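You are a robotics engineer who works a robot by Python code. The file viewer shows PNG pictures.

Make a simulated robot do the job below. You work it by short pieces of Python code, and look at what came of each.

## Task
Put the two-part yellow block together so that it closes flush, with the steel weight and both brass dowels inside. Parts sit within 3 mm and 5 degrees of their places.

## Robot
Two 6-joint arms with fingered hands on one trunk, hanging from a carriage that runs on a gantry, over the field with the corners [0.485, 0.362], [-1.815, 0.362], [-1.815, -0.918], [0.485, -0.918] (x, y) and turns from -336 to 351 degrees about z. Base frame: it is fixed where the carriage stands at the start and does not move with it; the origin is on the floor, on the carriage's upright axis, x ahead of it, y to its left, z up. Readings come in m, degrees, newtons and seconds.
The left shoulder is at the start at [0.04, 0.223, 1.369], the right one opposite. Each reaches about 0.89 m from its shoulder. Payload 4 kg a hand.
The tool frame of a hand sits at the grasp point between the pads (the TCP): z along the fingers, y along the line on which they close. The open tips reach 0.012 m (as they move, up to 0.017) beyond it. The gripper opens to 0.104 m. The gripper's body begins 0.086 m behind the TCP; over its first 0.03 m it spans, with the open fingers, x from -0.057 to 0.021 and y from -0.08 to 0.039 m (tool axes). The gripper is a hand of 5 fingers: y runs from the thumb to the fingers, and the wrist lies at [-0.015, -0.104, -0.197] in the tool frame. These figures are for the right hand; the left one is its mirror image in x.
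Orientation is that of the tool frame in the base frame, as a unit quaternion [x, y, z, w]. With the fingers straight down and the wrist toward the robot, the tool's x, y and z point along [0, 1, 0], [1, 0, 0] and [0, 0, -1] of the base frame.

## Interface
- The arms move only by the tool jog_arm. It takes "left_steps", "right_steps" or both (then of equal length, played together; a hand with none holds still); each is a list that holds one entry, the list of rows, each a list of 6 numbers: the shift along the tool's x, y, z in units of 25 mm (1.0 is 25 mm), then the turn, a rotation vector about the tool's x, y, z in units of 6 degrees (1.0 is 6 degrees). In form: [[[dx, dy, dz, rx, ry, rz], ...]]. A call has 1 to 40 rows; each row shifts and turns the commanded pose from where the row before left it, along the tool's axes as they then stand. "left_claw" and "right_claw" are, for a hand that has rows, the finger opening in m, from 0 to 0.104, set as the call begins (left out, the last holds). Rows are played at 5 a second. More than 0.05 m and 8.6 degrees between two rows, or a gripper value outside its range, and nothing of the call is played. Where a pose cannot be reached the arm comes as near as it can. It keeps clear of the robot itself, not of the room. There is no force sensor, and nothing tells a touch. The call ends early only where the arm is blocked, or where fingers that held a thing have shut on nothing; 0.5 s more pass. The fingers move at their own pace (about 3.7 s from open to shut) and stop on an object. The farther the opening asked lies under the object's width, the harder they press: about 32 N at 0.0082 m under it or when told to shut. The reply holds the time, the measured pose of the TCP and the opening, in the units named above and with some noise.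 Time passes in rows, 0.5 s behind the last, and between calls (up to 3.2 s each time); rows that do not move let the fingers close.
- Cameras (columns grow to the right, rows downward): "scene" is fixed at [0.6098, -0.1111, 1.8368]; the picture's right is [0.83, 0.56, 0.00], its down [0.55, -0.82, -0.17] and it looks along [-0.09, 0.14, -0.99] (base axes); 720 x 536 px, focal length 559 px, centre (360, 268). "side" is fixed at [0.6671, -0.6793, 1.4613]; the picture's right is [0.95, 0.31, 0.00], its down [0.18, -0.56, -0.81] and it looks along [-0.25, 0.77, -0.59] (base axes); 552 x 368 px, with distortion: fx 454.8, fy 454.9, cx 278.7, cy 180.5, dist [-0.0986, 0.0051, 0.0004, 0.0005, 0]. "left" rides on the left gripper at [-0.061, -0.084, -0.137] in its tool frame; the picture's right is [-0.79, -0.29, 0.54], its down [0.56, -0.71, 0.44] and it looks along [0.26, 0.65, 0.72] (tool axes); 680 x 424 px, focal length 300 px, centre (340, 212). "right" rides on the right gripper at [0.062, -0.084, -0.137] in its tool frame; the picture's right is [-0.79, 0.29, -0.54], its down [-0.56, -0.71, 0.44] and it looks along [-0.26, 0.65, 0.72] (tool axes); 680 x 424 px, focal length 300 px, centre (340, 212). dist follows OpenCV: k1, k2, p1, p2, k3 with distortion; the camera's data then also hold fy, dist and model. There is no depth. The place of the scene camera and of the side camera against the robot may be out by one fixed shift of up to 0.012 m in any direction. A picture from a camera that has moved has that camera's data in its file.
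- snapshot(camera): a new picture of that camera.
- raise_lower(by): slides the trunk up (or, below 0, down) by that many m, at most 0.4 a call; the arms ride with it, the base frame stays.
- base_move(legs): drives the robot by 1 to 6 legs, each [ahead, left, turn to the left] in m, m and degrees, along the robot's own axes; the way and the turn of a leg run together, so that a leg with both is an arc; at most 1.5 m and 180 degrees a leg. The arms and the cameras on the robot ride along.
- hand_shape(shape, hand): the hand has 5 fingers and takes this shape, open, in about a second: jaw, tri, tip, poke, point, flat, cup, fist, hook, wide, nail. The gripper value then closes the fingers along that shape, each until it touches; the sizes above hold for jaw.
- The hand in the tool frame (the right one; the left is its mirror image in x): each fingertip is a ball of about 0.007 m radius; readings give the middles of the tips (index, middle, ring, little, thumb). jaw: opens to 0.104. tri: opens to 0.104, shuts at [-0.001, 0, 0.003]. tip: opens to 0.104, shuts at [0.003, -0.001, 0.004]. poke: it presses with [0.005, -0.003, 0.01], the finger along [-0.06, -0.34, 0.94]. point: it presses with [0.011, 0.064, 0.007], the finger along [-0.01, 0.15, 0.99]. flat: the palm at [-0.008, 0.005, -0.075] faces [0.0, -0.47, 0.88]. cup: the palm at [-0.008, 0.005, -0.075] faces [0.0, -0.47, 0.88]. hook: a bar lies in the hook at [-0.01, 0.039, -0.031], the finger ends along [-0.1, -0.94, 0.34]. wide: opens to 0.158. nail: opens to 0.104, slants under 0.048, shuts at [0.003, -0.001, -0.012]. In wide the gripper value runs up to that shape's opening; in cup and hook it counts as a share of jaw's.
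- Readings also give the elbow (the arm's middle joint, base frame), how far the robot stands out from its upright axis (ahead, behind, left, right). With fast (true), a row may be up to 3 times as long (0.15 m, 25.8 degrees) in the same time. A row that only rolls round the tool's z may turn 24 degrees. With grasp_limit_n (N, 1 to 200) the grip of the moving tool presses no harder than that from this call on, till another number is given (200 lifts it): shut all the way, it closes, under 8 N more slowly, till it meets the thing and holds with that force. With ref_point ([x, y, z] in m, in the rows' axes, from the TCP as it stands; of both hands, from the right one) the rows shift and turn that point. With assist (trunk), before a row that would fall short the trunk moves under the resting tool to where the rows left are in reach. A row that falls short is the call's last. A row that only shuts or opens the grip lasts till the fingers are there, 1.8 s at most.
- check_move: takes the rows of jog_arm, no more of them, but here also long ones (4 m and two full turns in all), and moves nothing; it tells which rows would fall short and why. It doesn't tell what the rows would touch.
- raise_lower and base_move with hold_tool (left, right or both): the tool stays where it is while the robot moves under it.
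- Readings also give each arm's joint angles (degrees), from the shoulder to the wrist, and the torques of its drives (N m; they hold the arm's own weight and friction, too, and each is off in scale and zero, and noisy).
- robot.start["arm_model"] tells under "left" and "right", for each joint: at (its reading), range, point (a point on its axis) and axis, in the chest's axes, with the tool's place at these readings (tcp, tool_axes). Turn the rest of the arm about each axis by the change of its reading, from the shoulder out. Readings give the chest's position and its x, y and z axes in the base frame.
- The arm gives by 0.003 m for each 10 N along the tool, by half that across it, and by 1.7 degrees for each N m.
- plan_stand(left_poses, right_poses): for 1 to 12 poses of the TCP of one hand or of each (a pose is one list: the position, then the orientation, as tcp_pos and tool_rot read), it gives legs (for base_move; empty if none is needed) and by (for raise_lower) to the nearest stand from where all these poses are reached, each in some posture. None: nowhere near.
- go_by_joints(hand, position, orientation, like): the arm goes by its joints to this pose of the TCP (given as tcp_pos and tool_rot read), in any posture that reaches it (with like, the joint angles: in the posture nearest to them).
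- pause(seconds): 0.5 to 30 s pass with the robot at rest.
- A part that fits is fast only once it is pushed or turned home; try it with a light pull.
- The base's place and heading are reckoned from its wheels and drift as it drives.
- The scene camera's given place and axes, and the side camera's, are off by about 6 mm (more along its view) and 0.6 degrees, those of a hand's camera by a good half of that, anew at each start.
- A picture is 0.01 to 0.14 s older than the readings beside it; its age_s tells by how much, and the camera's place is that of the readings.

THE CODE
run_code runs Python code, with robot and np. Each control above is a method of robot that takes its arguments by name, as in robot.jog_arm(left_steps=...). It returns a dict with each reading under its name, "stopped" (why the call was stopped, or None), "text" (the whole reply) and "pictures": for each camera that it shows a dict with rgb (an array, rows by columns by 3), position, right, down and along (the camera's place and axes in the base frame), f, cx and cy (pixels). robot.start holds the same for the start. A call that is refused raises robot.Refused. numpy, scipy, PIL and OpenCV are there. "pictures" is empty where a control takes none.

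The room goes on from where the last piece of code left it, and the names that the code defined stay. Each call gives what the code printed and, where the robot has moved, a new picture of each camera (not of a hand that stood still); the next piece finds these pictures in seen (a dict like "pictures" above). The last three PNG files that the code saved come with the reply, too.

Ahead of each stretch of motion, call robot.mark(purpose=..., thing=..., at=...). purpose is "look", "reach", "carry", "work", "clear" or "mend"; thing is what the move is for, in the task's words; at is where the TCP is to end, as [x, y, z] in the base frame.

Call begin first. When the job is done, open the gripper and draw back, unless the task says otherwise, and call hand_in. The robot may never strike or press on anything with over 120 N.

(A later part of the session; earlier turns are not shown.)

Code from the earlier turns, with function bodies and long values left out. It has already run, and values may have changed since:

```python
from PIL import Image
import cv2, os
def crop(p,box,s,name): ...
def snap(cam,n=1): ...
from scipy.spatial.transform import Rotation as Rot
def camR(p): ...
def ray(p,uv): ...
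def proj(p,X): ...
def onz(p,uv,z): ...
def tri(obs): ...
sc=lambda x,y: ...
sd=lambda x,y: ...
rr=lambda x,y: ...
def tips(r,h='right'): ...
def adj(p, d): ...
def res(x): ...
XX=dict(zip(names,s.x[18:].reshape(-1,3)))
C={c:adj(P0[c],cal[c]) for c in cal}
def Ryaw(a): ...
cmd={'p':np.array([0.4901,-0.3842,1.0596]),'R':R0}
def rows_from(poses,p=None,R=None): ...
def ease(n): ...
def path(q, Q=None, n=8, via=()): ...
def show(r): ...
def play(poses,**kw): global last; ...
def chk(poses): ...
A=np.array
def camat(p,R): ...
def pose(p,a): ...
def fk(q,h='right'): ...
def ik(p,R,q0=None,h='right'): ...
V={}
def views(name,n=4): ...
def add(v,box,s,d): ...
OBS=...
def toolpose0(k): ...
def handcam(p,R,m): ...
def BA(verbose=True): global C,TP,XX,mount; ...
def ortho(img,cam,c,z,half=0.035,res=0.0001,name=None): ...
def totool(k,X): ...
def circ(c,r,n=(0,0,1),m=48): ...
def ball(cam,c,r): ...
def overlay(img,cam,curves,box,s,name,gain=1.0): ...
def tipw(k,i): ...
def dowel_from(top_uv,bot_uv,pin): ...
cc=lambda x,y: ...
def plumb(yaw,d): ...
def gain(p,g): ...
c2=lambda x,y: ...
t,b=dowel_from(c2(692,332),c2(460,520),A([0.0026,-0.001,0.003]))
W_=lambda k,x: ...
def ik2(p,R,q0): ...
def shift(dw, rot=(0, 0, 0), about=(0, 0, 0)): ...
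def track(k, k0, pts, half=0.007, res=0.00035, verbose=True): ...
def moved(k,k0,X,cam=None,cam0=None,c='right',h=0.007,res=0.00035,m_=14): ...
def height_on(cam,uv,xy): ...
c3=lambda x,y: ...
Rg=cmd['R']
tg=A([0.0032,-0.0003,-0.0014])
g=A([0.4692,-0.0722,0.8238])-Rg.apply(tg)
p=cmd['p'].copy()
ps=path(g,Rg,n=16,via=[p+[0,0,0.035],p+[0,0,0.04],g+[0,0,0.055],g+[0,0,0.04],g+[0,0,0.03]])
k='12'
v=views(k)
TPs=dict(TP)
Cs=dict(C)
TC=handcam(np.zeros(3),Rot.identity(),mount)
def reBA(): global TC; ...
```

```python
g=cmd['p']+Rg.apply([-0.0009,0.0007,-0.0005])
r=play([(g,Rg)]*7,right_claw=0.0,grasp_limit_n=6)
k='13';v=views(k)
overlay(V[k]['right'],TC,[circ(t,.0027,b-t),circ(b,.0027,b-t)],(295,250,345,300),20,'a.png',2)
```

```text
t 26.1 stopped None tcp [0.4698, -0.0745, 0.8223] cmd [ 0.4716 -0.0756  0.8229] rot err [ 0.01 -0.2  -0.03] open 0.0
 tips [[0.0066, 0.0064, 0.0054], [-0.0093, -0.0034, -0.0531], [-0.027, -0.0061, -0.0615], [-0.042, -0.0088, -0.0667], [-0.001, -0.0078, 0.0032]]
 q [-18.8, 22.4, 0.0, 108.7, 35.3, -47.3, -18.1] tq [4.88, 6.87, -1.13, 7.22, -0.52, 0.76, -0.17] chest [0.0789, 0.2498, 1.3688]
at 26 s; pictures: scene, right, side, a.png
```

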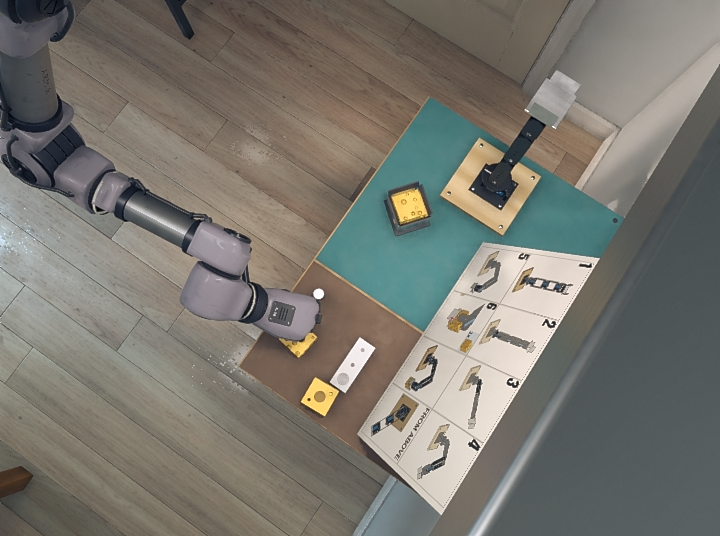

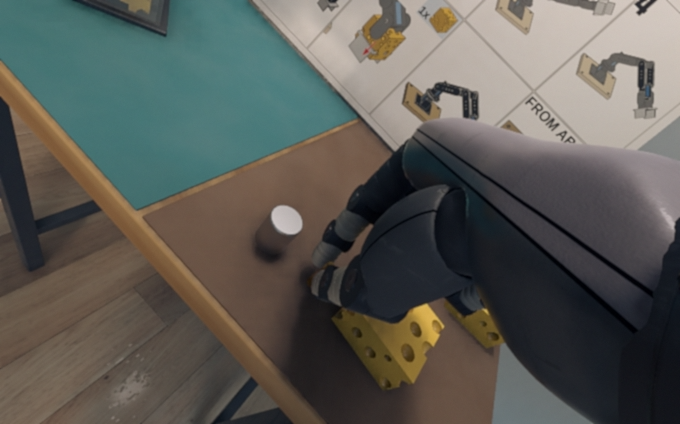

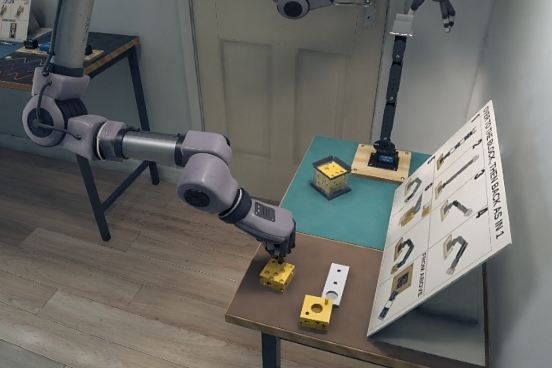

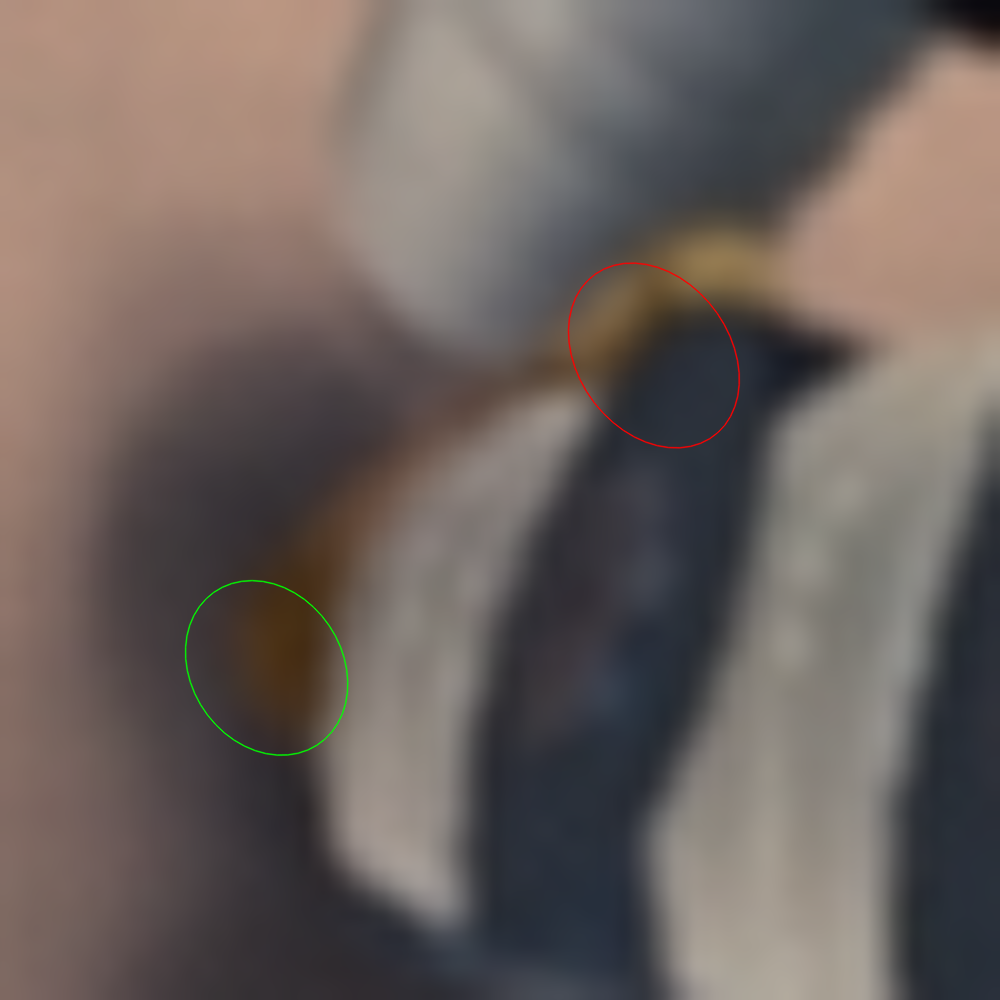

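```python
t2,b2=dowel_from(c3(718,318),c3(318,645),A([0.0026,-0.0002,0.0035]))
dB=A([0.0016,-0.0006,0]);H1=XX['B_h1']+dB;H1[2]=0.8245
Ri=plumb(36,b2-t2)
g=H1+[0,0,0.006]-Ri.apply(b2)
robot.mark(purpose='carry',thing='second brass dowel',at=(g-[0,0,0.013]).tolist())
p=cmd['p'].copy()
ps=path(g,Ri,n=16,via=[p+[0,0,0.04],p+[0,0,0.055],g+[0,0,0.025],g+[0,0,0.015]])
print(A([q+Q.apply(b2) for q,Q in ps]))
r=play(ps)
k='14';v=views(k,6)
track(k,'6',['Ph1','Ph2','Ph3','P1','P2','T2','T3'])
for n in ['B_nl','B_c']: print(n,moved(k,'6',XX[n],h=0.013 if n=='B_c' else .007))
print('world top',W_(k,t2),'bot',W_(k,b2),'hole',H1)
overlay(V[k]['right'],TC,[circ(t2,.0027,b2-t2),circ(b2,.0027,b2-t2),totool(k,circ(H1,.0029))],(290,250,340,300),20,'a.png',1.4)
overlay(V[k]['side'],C['side'],[W_(k,circ(t2,.0027,b2-t2)),W_(k,circ(b2,.0027,b2-t2)),circ(H1,.0029)],(290,290,325,325),28,'b.png',1.4)
```

```text
top [ 0.0028  0.0007 -0.0037] bot [ 0.0021 -0.0022  0.0183] lean deg [-1.7504 -7.5456] 0.005999791496966215
[[ 0.4705 -0.0732  0.8102]
 [ 0.4708 -0.0736  0.8176]
 [ 0.472  -0.0752  0.8259]
 [ 0.4751 -0.0795  0.8339]
 [ 0.4812 -0.0877  0.8409]
 [ 0.4906 -0.1004  0.8462]
 [ 0.503  -0.1172  0.8497]
 [ 0.5172 -0.1364  0.8511]
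 [ 0.5313 -0.1557  0.8508]
 [ 0.5438 -0.1725  0.849 ]
 [ 0.5532 -0.1852  0.8462]
 [ 0.5592 -0.1934  0.8428]
 [ 0.5623 -0.1977  0.8391]
 [ 0.5635 -0.1993  0.8356]
 [ 0.5638 -0.1997  0.8326]
 [ 0.5638 -0.1998  0.8305]]
t 29.9 stopped None tcp [0.5645, -0.2008, 0.8486] cmd [ 0.5652 -0.202   0.8488] rot err [ 0.27 -0.1   0.  ] open 0.0
 tips [[0.0066, 0.0064, 0.0054], [-0.0093, -0.0034, -0.0531], [-0.0268, -0.0061, -0.0613], [-0.042, -0.0088, -0.0667], [-0.001, -0.0078, 0.0032]]
 q [5.9, 38.5, 0.0, 79.0, 73.8, -57.9, -53.7] tq [10.77, 13.34, -1.05, 6.02, -0.03, 0.46, -0.16] chest [0.0789, 0.2498, 1.3688]
14 pose [ 0.5644 -0.201   0.8487] -cmd [-0.0008  0.0011 -0.0001] [('Ph1', 0.99, [0.1, -0.2]), ('Ph2', 0.98, [0.1, -0.2]), ('Ph3', 0.97, [0.2, -0.0]), ('P1', 0.99, [0.2, 0.6]), ('P2', 0.99, [-0.2, 0.1]), ('T2', 0.99, [-0.1, 0.7]), ('T3', 0.91, [-0.2, -0.5])]
B_nl [ 0.0021 -0.0003  0.9653]
B_c [0.002  0.0008 0.5421]
world top [ 0.563  -0.1987  0.8526] bot [ 0.563  -0.1989  0.8304] hole [ 0.5638 -0.1998  0.8245]
at 30 s; pictures: scene, right, side, a.png, b.png
```

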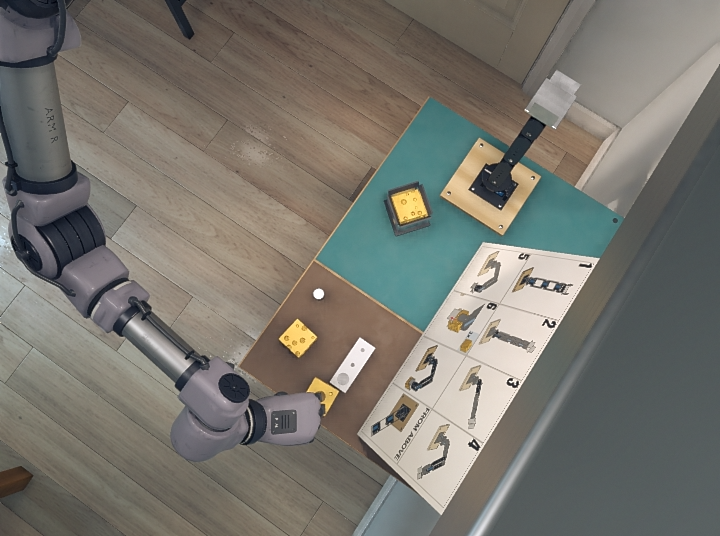

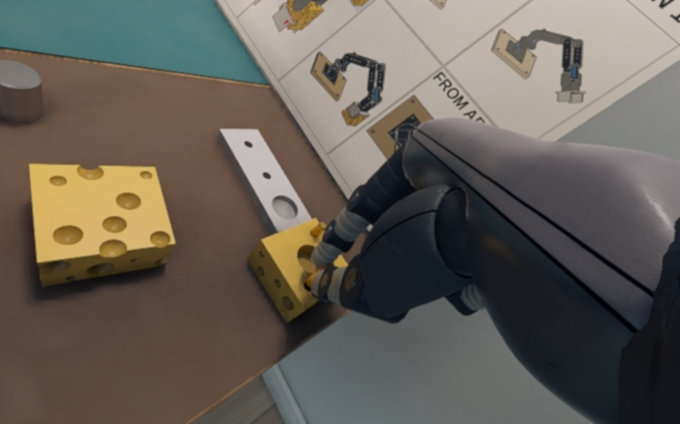

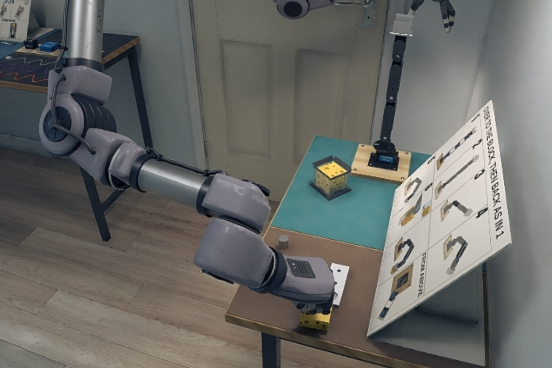

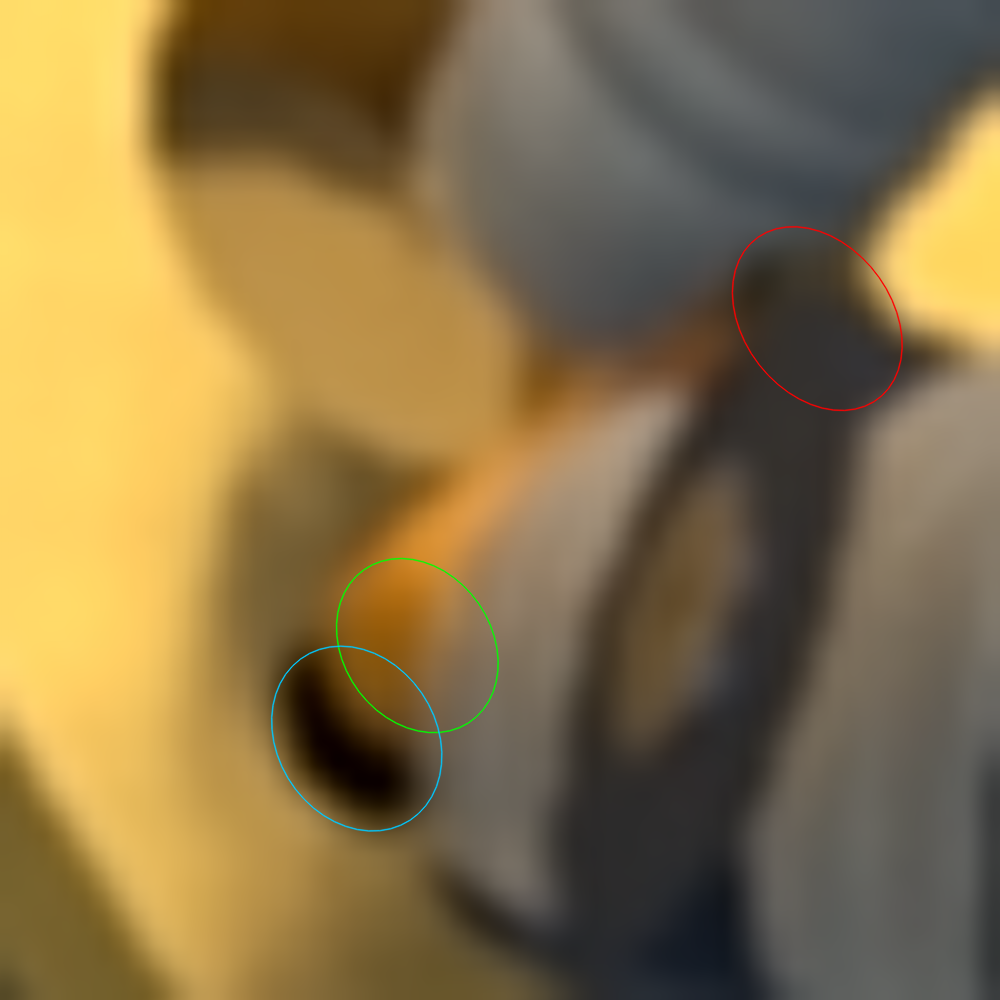

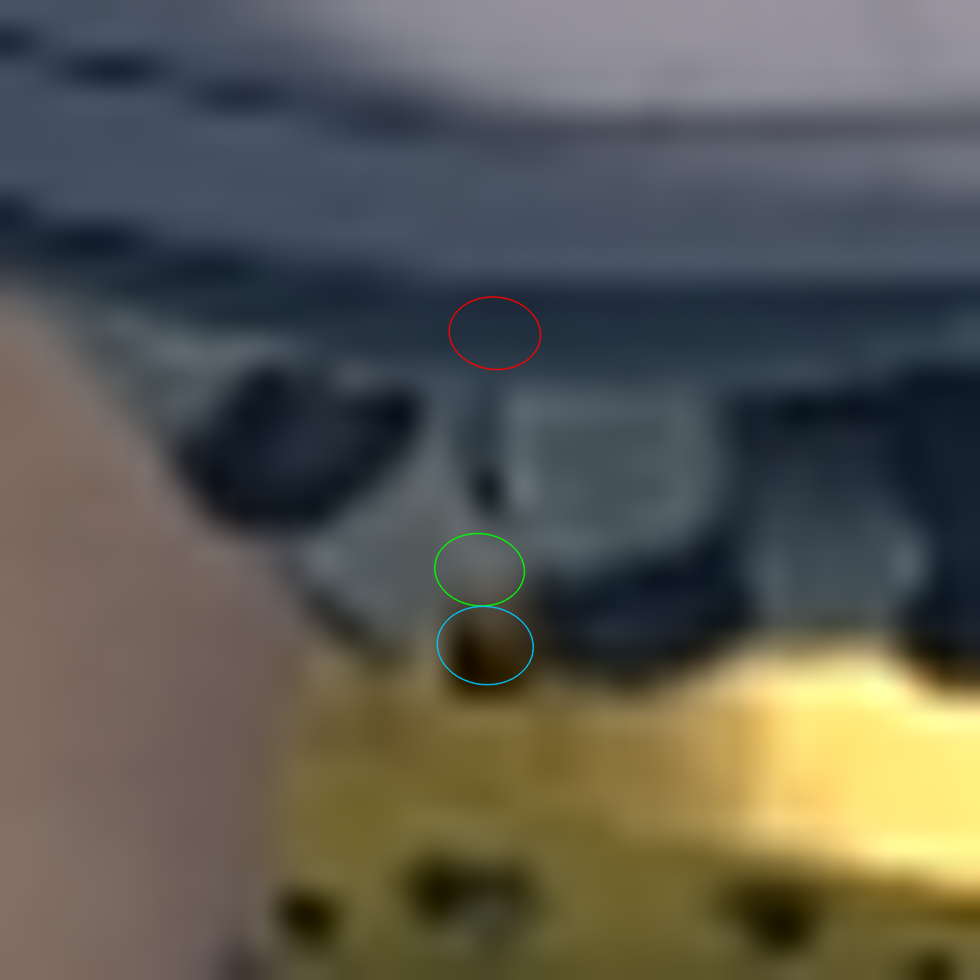

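```python
v=views('14',12)
def zoom(p,box,s,g=1,gam=1):
    a=p['avg'][box[1]:box[3],box[0]:box[2]].astype(np.float32);a=cv2.resize(a,None,fx=s,fy=s,interpolation=cv2.INTER_CUBIC)
    return (255*np.clip(a*g/255,0,1)**gam).astype(np.uint8)
Image.fromarray(np.hstack([zoom(V['14']['side'],(298,302,318,322),28,2.2),zoom(V['12']['side'],(298,302,318,322),28,1)])).save('a.png')
Image.fromarray(np.vstack([np.hstack([zoom(V[j]['right'],(298,255,340,297),14,1.5,.8) for j in jj]) for jj in (('7','13'),('6','14'))])).save('b.png')
a=V['14']['side']['avg'][308:317,303:312];print(a[...,0].round());print((a[...,0]-a[...,2]).round())
crop(gain(V['14']['right'],1.3),(0,40,360,330),3,'c.png')
```

```text
[[61. 63. 64. 67. 43. 55. 57. 53. 50.]
 [60. 58. 60. 69. 68. 62. 61. 61. 53.]
 [58. 59. 61. 64. 69. 58. 37. 37. 28.]
 [62. 59. 61. 52. 60. 45. 21. 15. 12.]
 [52. 62. 69. 36. 52. 44. 27. 17. 25.]
 [50. 63. 79. 21. 32. 38. 33. 22. 22.]
 [72. 83. 84. 39. 34. 46. 67. 59. 55.]
 [72. 78. 85. 86. 87. 87. 82. 87. 97.]
 [73. 77. 83. 85. 86. 90. 85. 90. 98.]]
[[-10.  -8.  -7.  -7.  -8. -11. -13. -14. -14.]
 [ -9.  -8.  -6.  -5.  -5.  -8. -11. -14. -15.]
 [ -8.  -7.  -5.  -2.   0.  -2.  -9. -14. -16.]
 [ -6.  -4.   0.   6.  10.   7.  -4. -13. -16.]
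 [  4.   6.  10.  16.  21.  17.   3.  -8. -13.]
 [ 19.  21.  24.  21.  28.  25.  15.   5.  -1.]
 [ 33.  34.  36.  35.  34.  34.  30.  25.  22.]
 [ 40.  42.  43.  43.  44.  45.  45.  44.  43.]
 [ 42.  44.  46.  48.  50.  51.  52.  53.  55.]]
at 30 s; pictures: a.png, b.png, c.png
```

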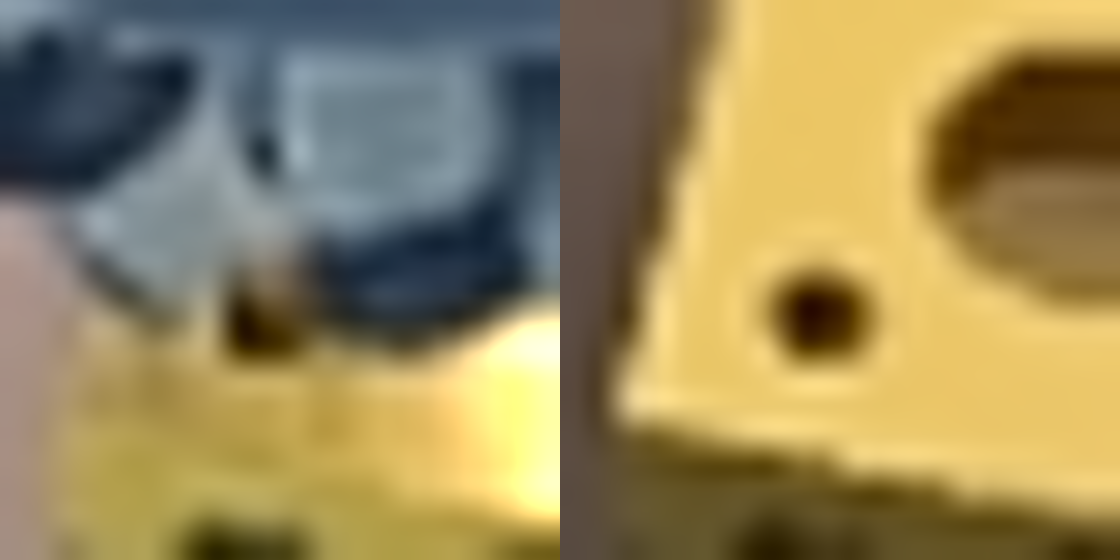

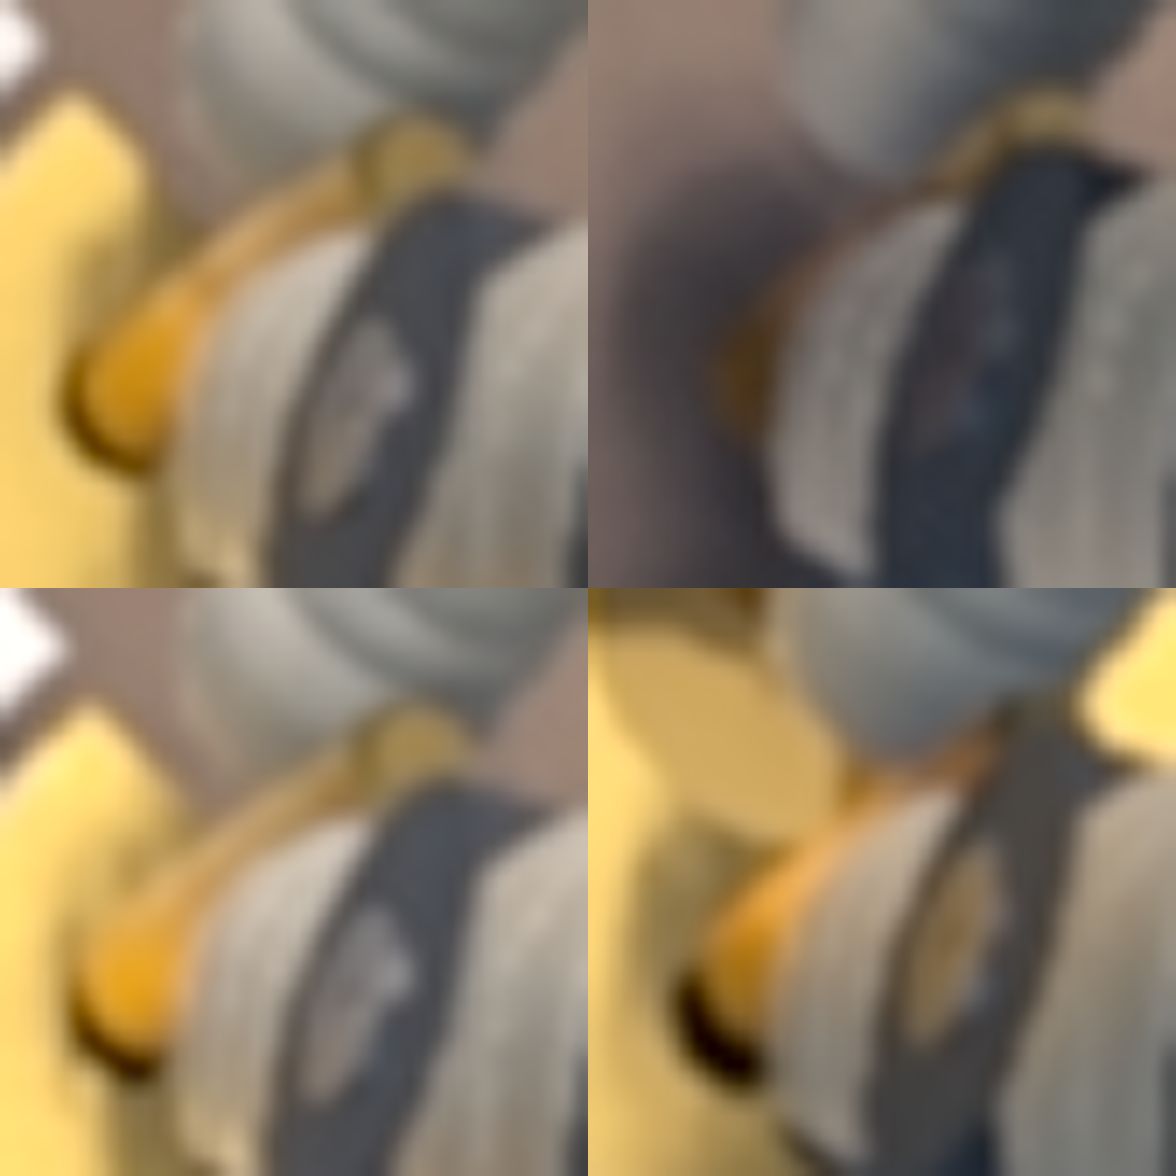

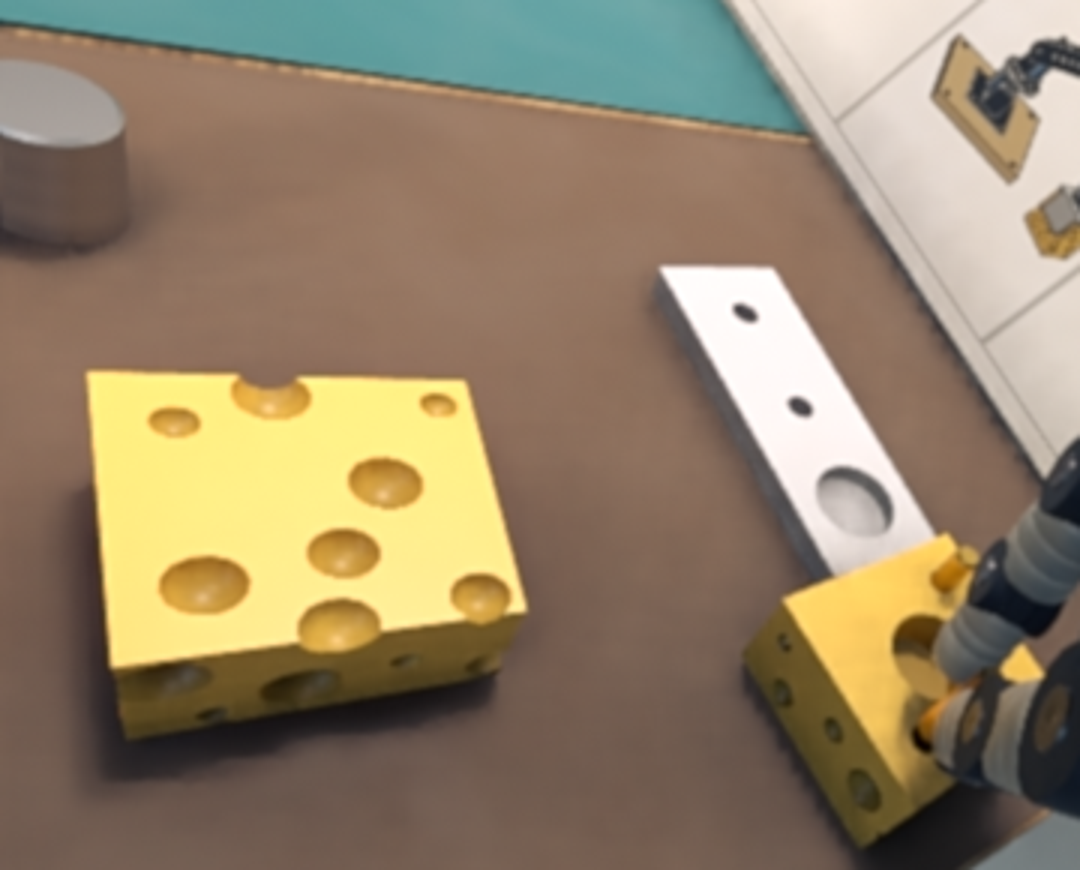

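```python
print(proj(C['side'],H1),proj(C['14'],H1))
Xb,e=tri([(C['14'],A([310.4,283.1])),(C['side'],A([307.8,311.4]))]);print(Xb,e,totool('14',Xb))
for z in (0.0185,0.0195,0.0205):
    bb=onz(TC,(310.4,283.1),z);tt=onz(TC,(330.2,266.0),z-0.022);print(z,bb,W_('14',bb),W_('14',tt),proj(C['side'],W_('14',bb)))
```

```text
[[307.3305 313.0507]] [[307.8702 286.8912]]
[ 0.5642 -0.1989  0.828 ] [array([ 0. , -0.1]), array([-0.,  0.])] [ 0.0013 -0.0015  0.0208]
0.0185 [ 0.0021 -0.0027  0.0185] [ 0.5626 -0.1991  0.8301] [ 0.5628 -0.1985  0.8523] [[306.8587 310.5273]]
0.0195 [ 0.0017 -0.0022  0.0195] [ 0.5633 -0.199   0.8291] [ 0.5636 -0.1984  0.8514] [[307.2623 310.9243]]
0.0205 [ 0.0014 -0.0017  0.0205] [ 0.564  -0.1989  0.8282] [ 0.5644 -0.1983  0.8505] [[307.6653 311.3207]]
at 30 s; pictures: none, as the robot has not moved
```

```python
b2=onz(TC,(310.4,283.1),0.0202);t2=onz(TC,(330.2,266.0),-0.0018)
g,Q=shift([0.0,-0.0007,-0.0026],(1.0,-0.8,0),b2)
r=play(path(g,Q,n=3))
k='15';v=views(k,8)
PL2=['Ph1','Ph2','Ph3','P1','P2','T1','T2','T3','T4']
track(k,'14',PL2)
print(moved(k,'14',XX['B_nl']))
print('world top',W_(k,t2),'bot',W_(k,b2),'hole',H1)
overlay(V[k]['right'],TC,[circ(t2,.0027,b2-t2),circ(b2,.0027,b2-t2),totool(k,circ(H1,.0029))],(290,250,340,300),20,'a.png',1.4)
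```

```text
t 30.8 stopped None tcp [0.5653, -0.2025, 0.8471] cmd [ 0.5649 -0.2031  0.8462] rot err [-0.08  0.   -0.21] open 0.0
 tips [[0.0066, 0.0064, 0.0054], [-0.0093, -0.0034, -0.0531], [-0.0268, -0.0061, -0.0613], [-0.042, -0.0088, -0.0667], [-0.001, -0.0078, 0.0032]]
 q [6.0, 38.9, 0.0, 77.6, 76.6, -57.1, -55.8] tq [10.13, 13.15, -0.96, 5.21, -0.13, 0.38, -0.24] chest [0.079, 0.2498, 1.3689]
15 pose [ 0.5649 -0.2021  0.8468] -cmd [0.     0.001  0.0006] [('Ph1', 1.0, [0.0, 0.1]), ('Ph2', 1.0, [0.1, 0.1]), ('Ph3', 0.99, [0.1, -0.0]), ('P1', 1.0, [-0.0, 0.1]), ('P2', 1.0, [0.0, 0.1]), ('T1', 0.97, [-1.6, -0.0]), ('T2', 0.99, [0.0, 0.1]), ('T3', 0.99, [-0.1, -0.2]), ('T4', 0.99, [0.1, -0.1])]
[-0.     -0.0001  0.996 ]
world top [ 0.5647 -0.1995  0.8489] bot [ 0.5647 -0.1996  0.8266] hole [ 0.5638 -0.1998  0.8245]
at 31 s; pictures: scene, side, a.png
```

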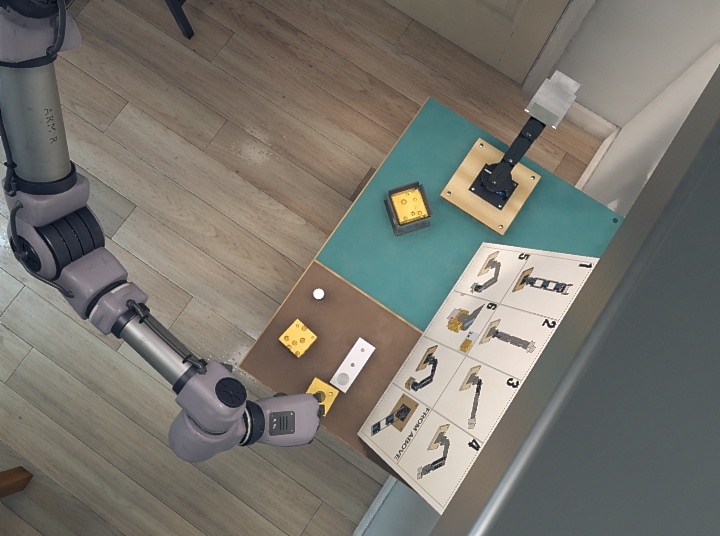

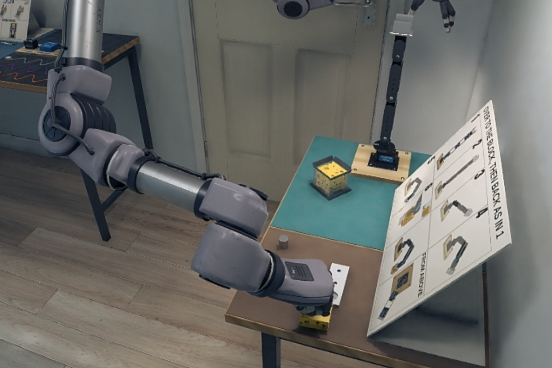

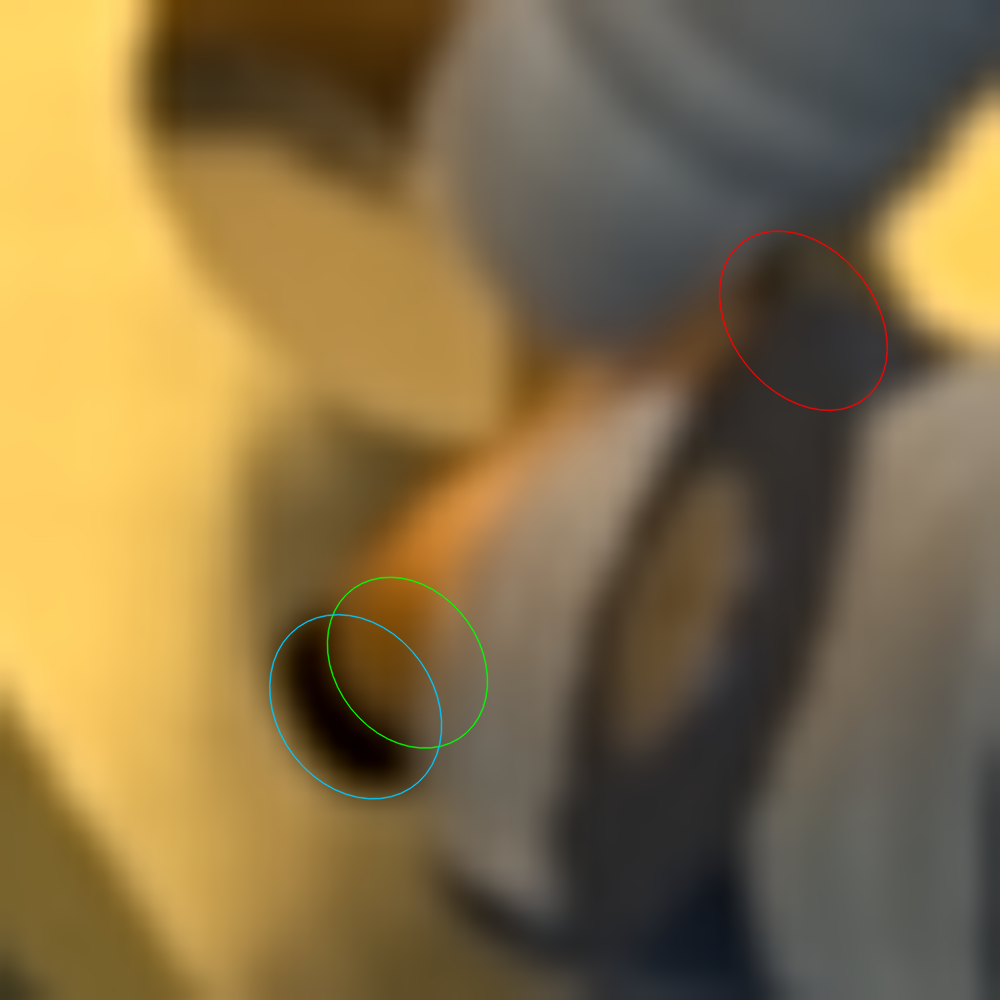

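```python
Image.fromarray(np.hstack([zoom(V[j]['side'],(298,302,318,322),28,2.2) for j in('14','15')])).save('a.png')
Image.fromarray(np.hstack([zoom(V[j]['right'],(298,255,340,297),14,1.8,.7) for j in ('14','15')])).save('b.png')
for z in (0.825,0.8257,0.8265):
    X=onz(C['15'],(310.9,282.5),z);print(X,proj(C['side'],X),onz(C['15'],(330.8,265.6),z+.0222),totool('15',X))
```

```text
[ 0.5665 -0.1992  0.825 ] [[308.9356 312.9883]] [ 0.5668 -0.1991  0.8472] [ 0.0007 -0.0004  0.022 ]
[ 0.5659 -0.1993  0.8257] [[308.621  312.6978]] [ 0.5662 -0.1992  0.8479] [ 0.001  -0.0008  0.0212]
[ 0.5653 -0.1994  0.8265] [[308.261  312.3655]] [ 0.5654 -0.1994  0.8487] [ 0.0013 -0.0012  0.0204]
at 31 s; pictures: a.png, b.png
```

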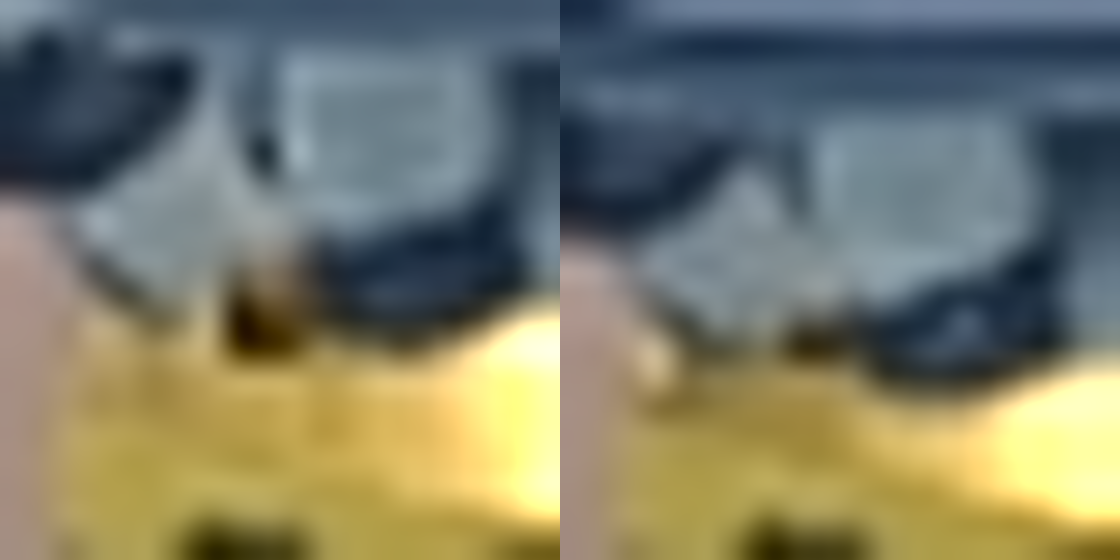

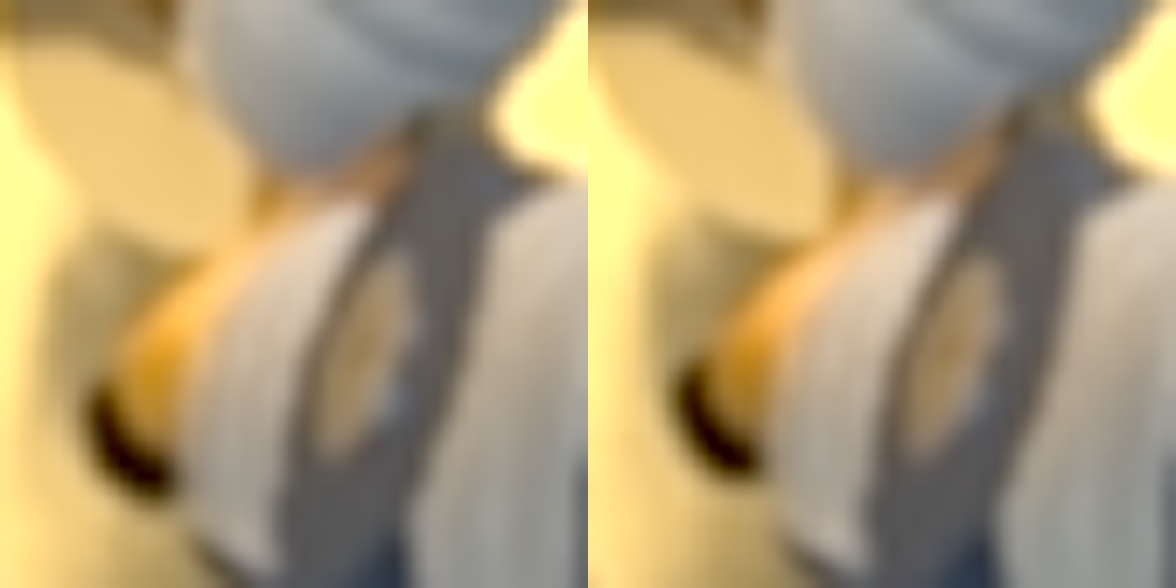

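```python
p=cmd['p'].copy();Q=cmd['R']
robot.mark(purpose='work',thing='second brass dowel',at=(p+[-0.0017,-0.0004,-0.009]).tolist())
r=play([(p+d,Q) for d in A([[-0.0003,0,0.0014],[-0.0015,-0.0004,0.0012],[-0.0016,-0.0004,0.0004],[-0.0016,-0.0004,-0.0008]])])
k='16';v=views(k,8)
PL2=['Ph1','Ph2','Ph3','P1','P2','T2','T3','T4']
track(k,'14',PL2)
print(moved(k,'14',XX['B_nl']))
print('world top',W_(k,t2),'bot',W_(k,b2),'hole',H1)
overlay(V[k]['right'],TC,[circ(t2,.0027,b2-t2),circ(b2,.0027,b2-t2),totool(k,circ(H1,.0029))],(290,250,340,300),20,'a.png',1.4)
```

```text
t 31.7 stopped None tcp [0.5617, -0.2033, 0.8455] cmd [ 0.5633 -0.2035  0.8454] rot err [-0.08  0.   -0.21] open 0.0
 tips [[0.0054, 0.0071, 0.0038], [-0.0098, -0.0034, -0.0544], [-0.0268, -0.0061, -0.0613], [-0.042, -0.0088, -0.0667], [-0.0002, -0.0086, 0.0032]]
 q [5.5, 39.2, 0.0, 77.8, 77.0, -56.8, -56.0] tq [10.63, 12.49, -0.96, 5.99, 0.02, 0.46, -0.15] chest [0.0789, 0.2499, 1.3688]
16 pose [ 0.562  -0.2031  0.8454] -cmd [-0.0013  0.0004  0.0001] [('Ph1', 0.99, [0.1, 0.1]), ('Ph2', 0.99, [0.1, 0.1]), ('Ph3', 0.99, [0.1, -0.1]), ('P1', 1.0, [-0.1, 0.1]), ('P2', 1.0, [-0.0, 0.1]), ('T2', 0.99, [-0.1, 0.0]), ('T3', 1.0, [-0.0, -0.1]), ('T4', 1.0, [-0.0, -0.1])]
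[-0.0001 -0.      0.995 ]
world top [ 0.5617 -0.2004  0.8475] bot [ 0.5617 -0.2006  0.8253] hole [ 0.5638 -0.1998  0.8245]
at 32 s; pictures: scene, right, side, a.png
```

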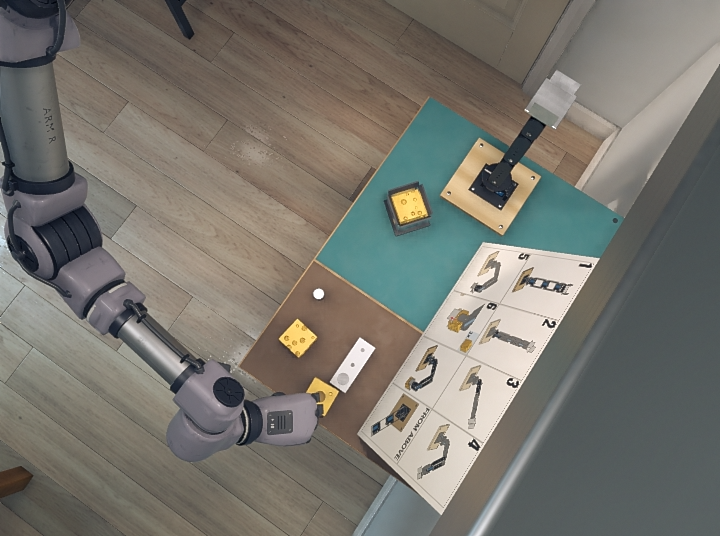

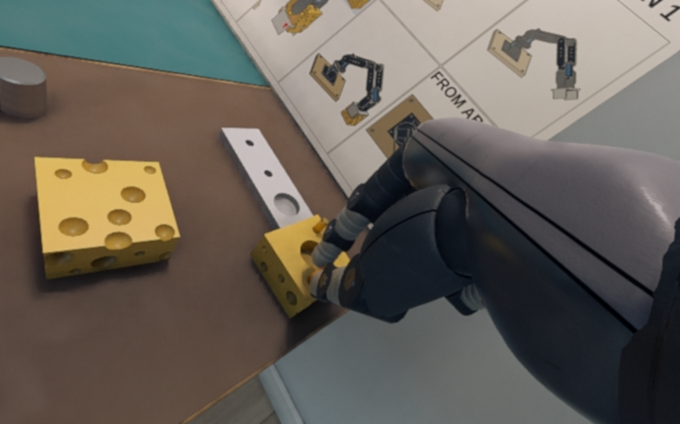

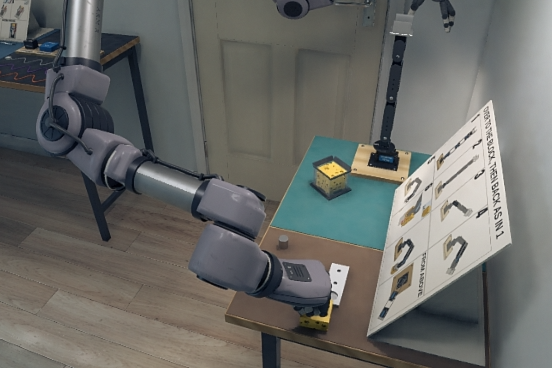

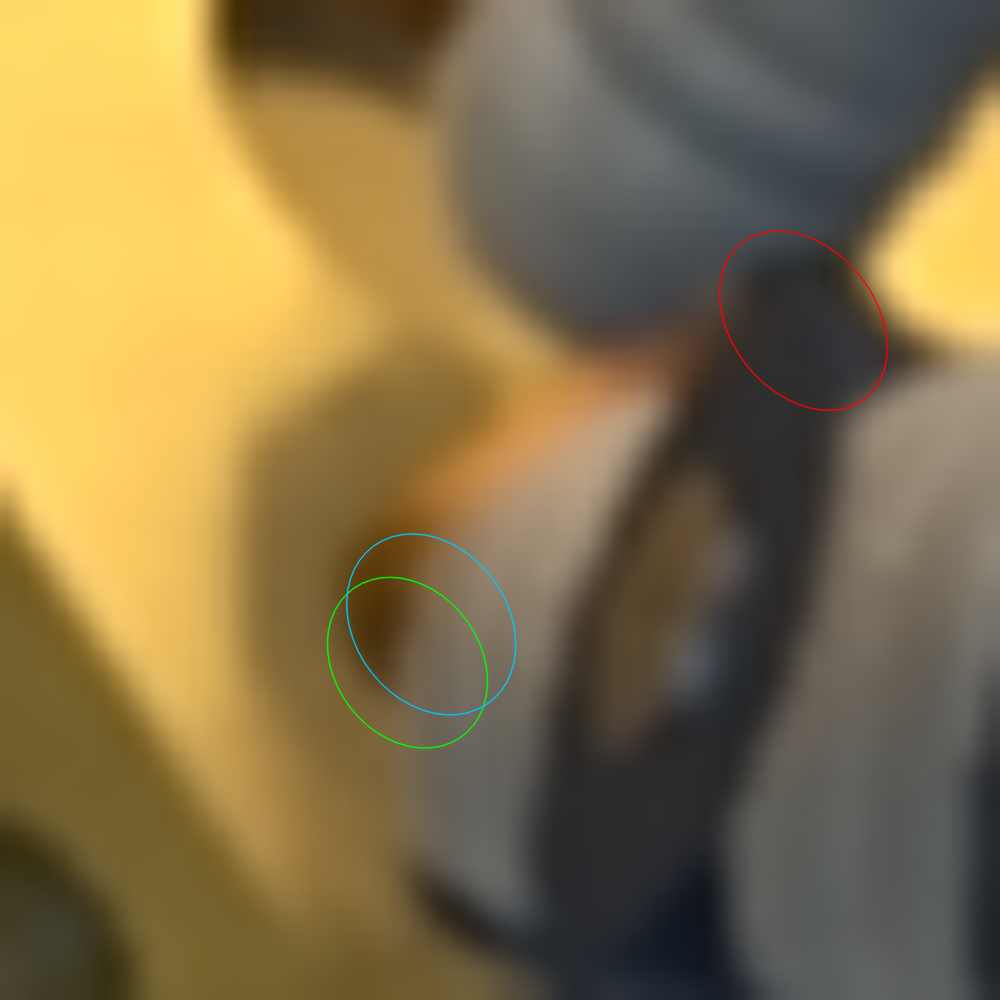

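```python
g,Q=shift([0.0002,0.0003,-0.0078])
r=play(path(g,Q,n=5))
k='17';v=views(k,6)
track(k,'14',PL2)
print(moved(k,'14',XX['B_nl']))
print('world top',W_(k,t2),'bot',W_(k,b2),'hole',H1)
overlay(V[k]['right'],TC,[circ(t2,.0027,b2-t2),circ(b2,.0027,b2-t2),totool(k,circ(H1,.0029))],(290,250,340,300),20,'a.png',1.4)
```

```text
t 33.0 stopped None tcp [0.5606, -0.2029, 0.8382] cmd [ 0.5635 -0.2032  0.8376] rot err [-0.08  0.   -0.21] open 0.0
 tips [[0.0054, 0.0071, 0.0038], [-0.0098, -0.0034, -0.0544], [-0.0268, -0.0061, -0.0613], [-0.042, -0.0088, -0.0667], [-0.0002, -0.0086, 0.0032]]
 q [6.0, 38.5, 0.0, 76.3, 77.0, -56.7, -57.3] tq [10.99, 12.61, -1.15, 5.64, -0.04, 0.44, -0.17] chest [0.0789, 0.2498, 1.3688]
17 pose [ 0.5619 -0.2028  0.8382] -cmd [-0.0016  0.0004  0.0007] [('Ph1', 1.0, [0.1, 0.1]), ('Ph2', 0.99, [0.1, 0.1]), ('Ph3', 0.99, [0.2, -0.1]), ('P1', 1.0, [-0.2, 0.0]), ('P2', 1.0, [-0.0, 0.1]), ('T2', 1.0, [-0.1, 0.0]), ('T3', 0.99, [-0.0, -0.2]), ('T4', 1.0, [-0.0, -0.0])]
[-0.      0.0002  0.9895]
world top [ 0.5617 -0.2002  0.8403] bot [ 0.5617 -0.2003  0.8181] hole [ 0.5638 -0.1998  0.8245]
at 33 s; pictures: scene, right, side, a.png
```

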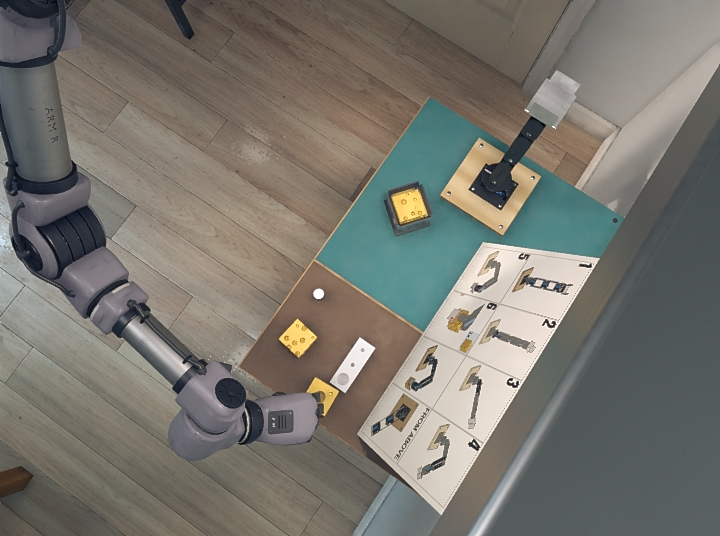

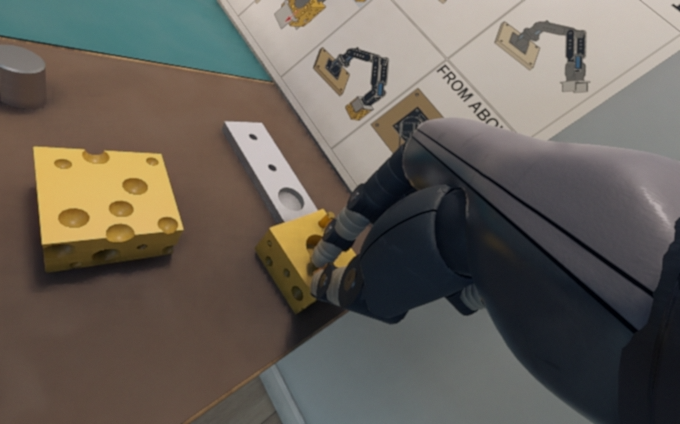

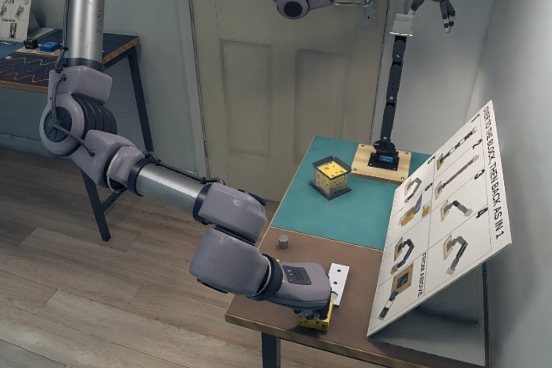

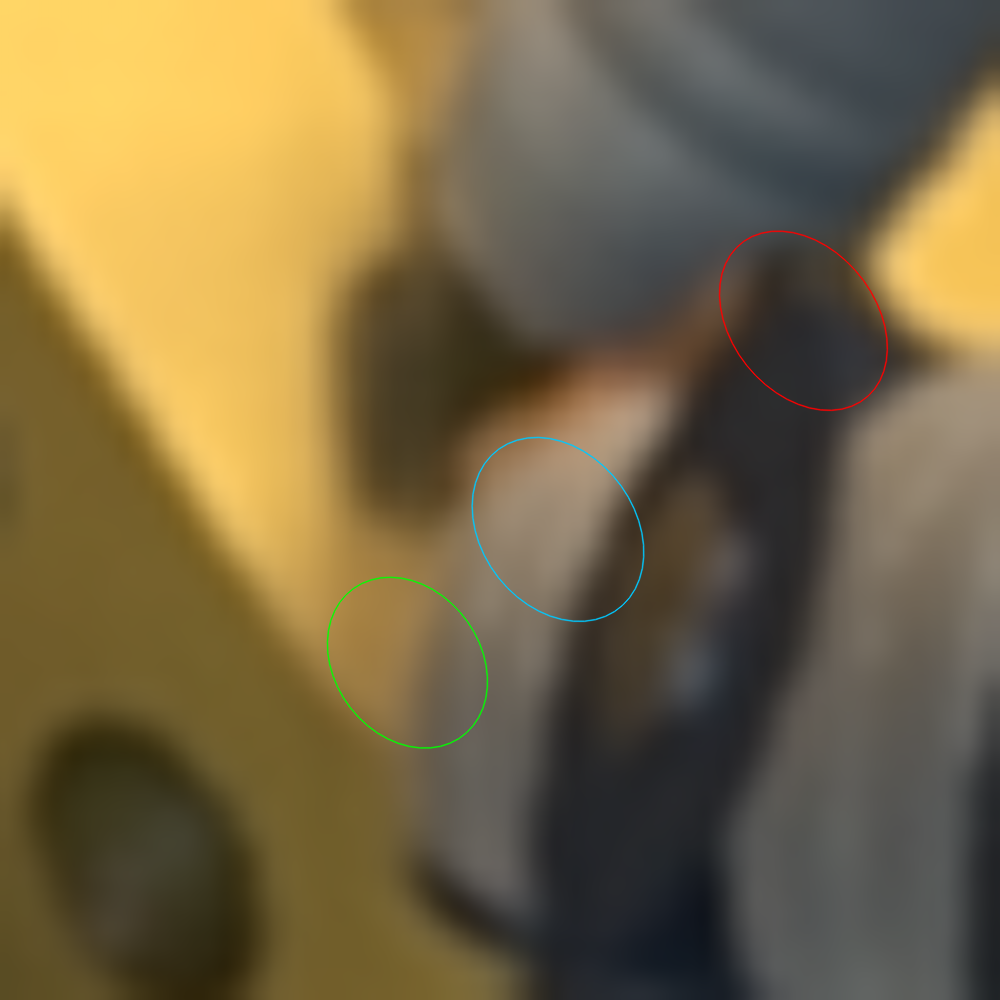

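```python
Rw=plumb(-20,[-0.008,-0.04,1]);wg=A([0.0033,-0.0003,-0.0015])
g=A([0.4708,-0.0373,0.8240])-Rw.apply(wg)+[0.001,-0.0005,0.0005]
p=cmd['p'].copy();Q=cmd['R']
robot.mark(purpose='clear',thing='second brass dowel',at=(p+[0,0,0.012]).tolist())
r=play([(p+[0,0,z],Q) for z in (0,0,0.002,0.007,0.012)],right_claw=0.031)
k='18';v=views(k,4)
track(k,'14',PL2);print(moved(k,'14',XX['B_nl']))
H2=XX['B_h2']+dB
overlay(V[k]['right'],C[k],[circ(H+[0,0,z],.0027) for H in (H1,H2) for z in (0,0.0117)],(280,210,360,300),12,'a.png',1.3)
p=cmd['p'].copy()
ps=path(g,Rw,n=17,via=[p+[0,0,0.025],p+[0,0,0.03],g+[0,0,0.06],g+[0,0,0.045],g+[0,0,0.03]])
chk(ps)
```

```text
t 35.5 stopped None tcp [0.5618, -0.203, 0.8506] cmd [ 0.5635 -0.2032  0.8496] rot err [ 0.02 -0.07  0.05] open 0.0327
 tips [[0.0073, 0.0224, 0.0035], [-0.01, -0.0044, -0.048], [-0.0262, -0.0065, -0.0561], [-0.042, -0.0098, -0.062], [0.0003, -0.0235, 0.0028]]
 q [5.1, 39.7, 0.0, 78.9, 76.9, -56.9, -55.0] tq [11.18, 12.86, -1.22, 5.44, 0.05, 0.36, -0.23] chest [0.0789, 0.2498, 1.3688]
18 pose [ 0.5621 -0.2029  0.8502] -cmd [-0.0014  0.0003  0.0007] [('Ph1', 1.0, [0.0, 0.1]), ('Ph2', 1.0, [0.1, 0.1]), ('Ph3', 1.0, [0.2, -0.1]), ('P1', 1.0, [-0.1, -0.0]), ('P2', 1.0, [-0.0, 0.0]), ('T2', 0.99, [-0.1, 0.1]), ('T3', 0.99, [-0.0, -0.1]), ('T4', 0.99, [-0.0, -0.0])]
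[-0.0015 -0.0007  0.9971]
every row is in reach
right fingertips at the last pose, as now bent (base frame): [[0.493, -0.041, 0.82], [0.461, -0.048, 0.871], [0.452, -0.062, 0.879], [0.444, -0.076, 0.884], [0.448, -0.032, 0.819]]
at 35 s; pictures: scene, right, side, a.png
```

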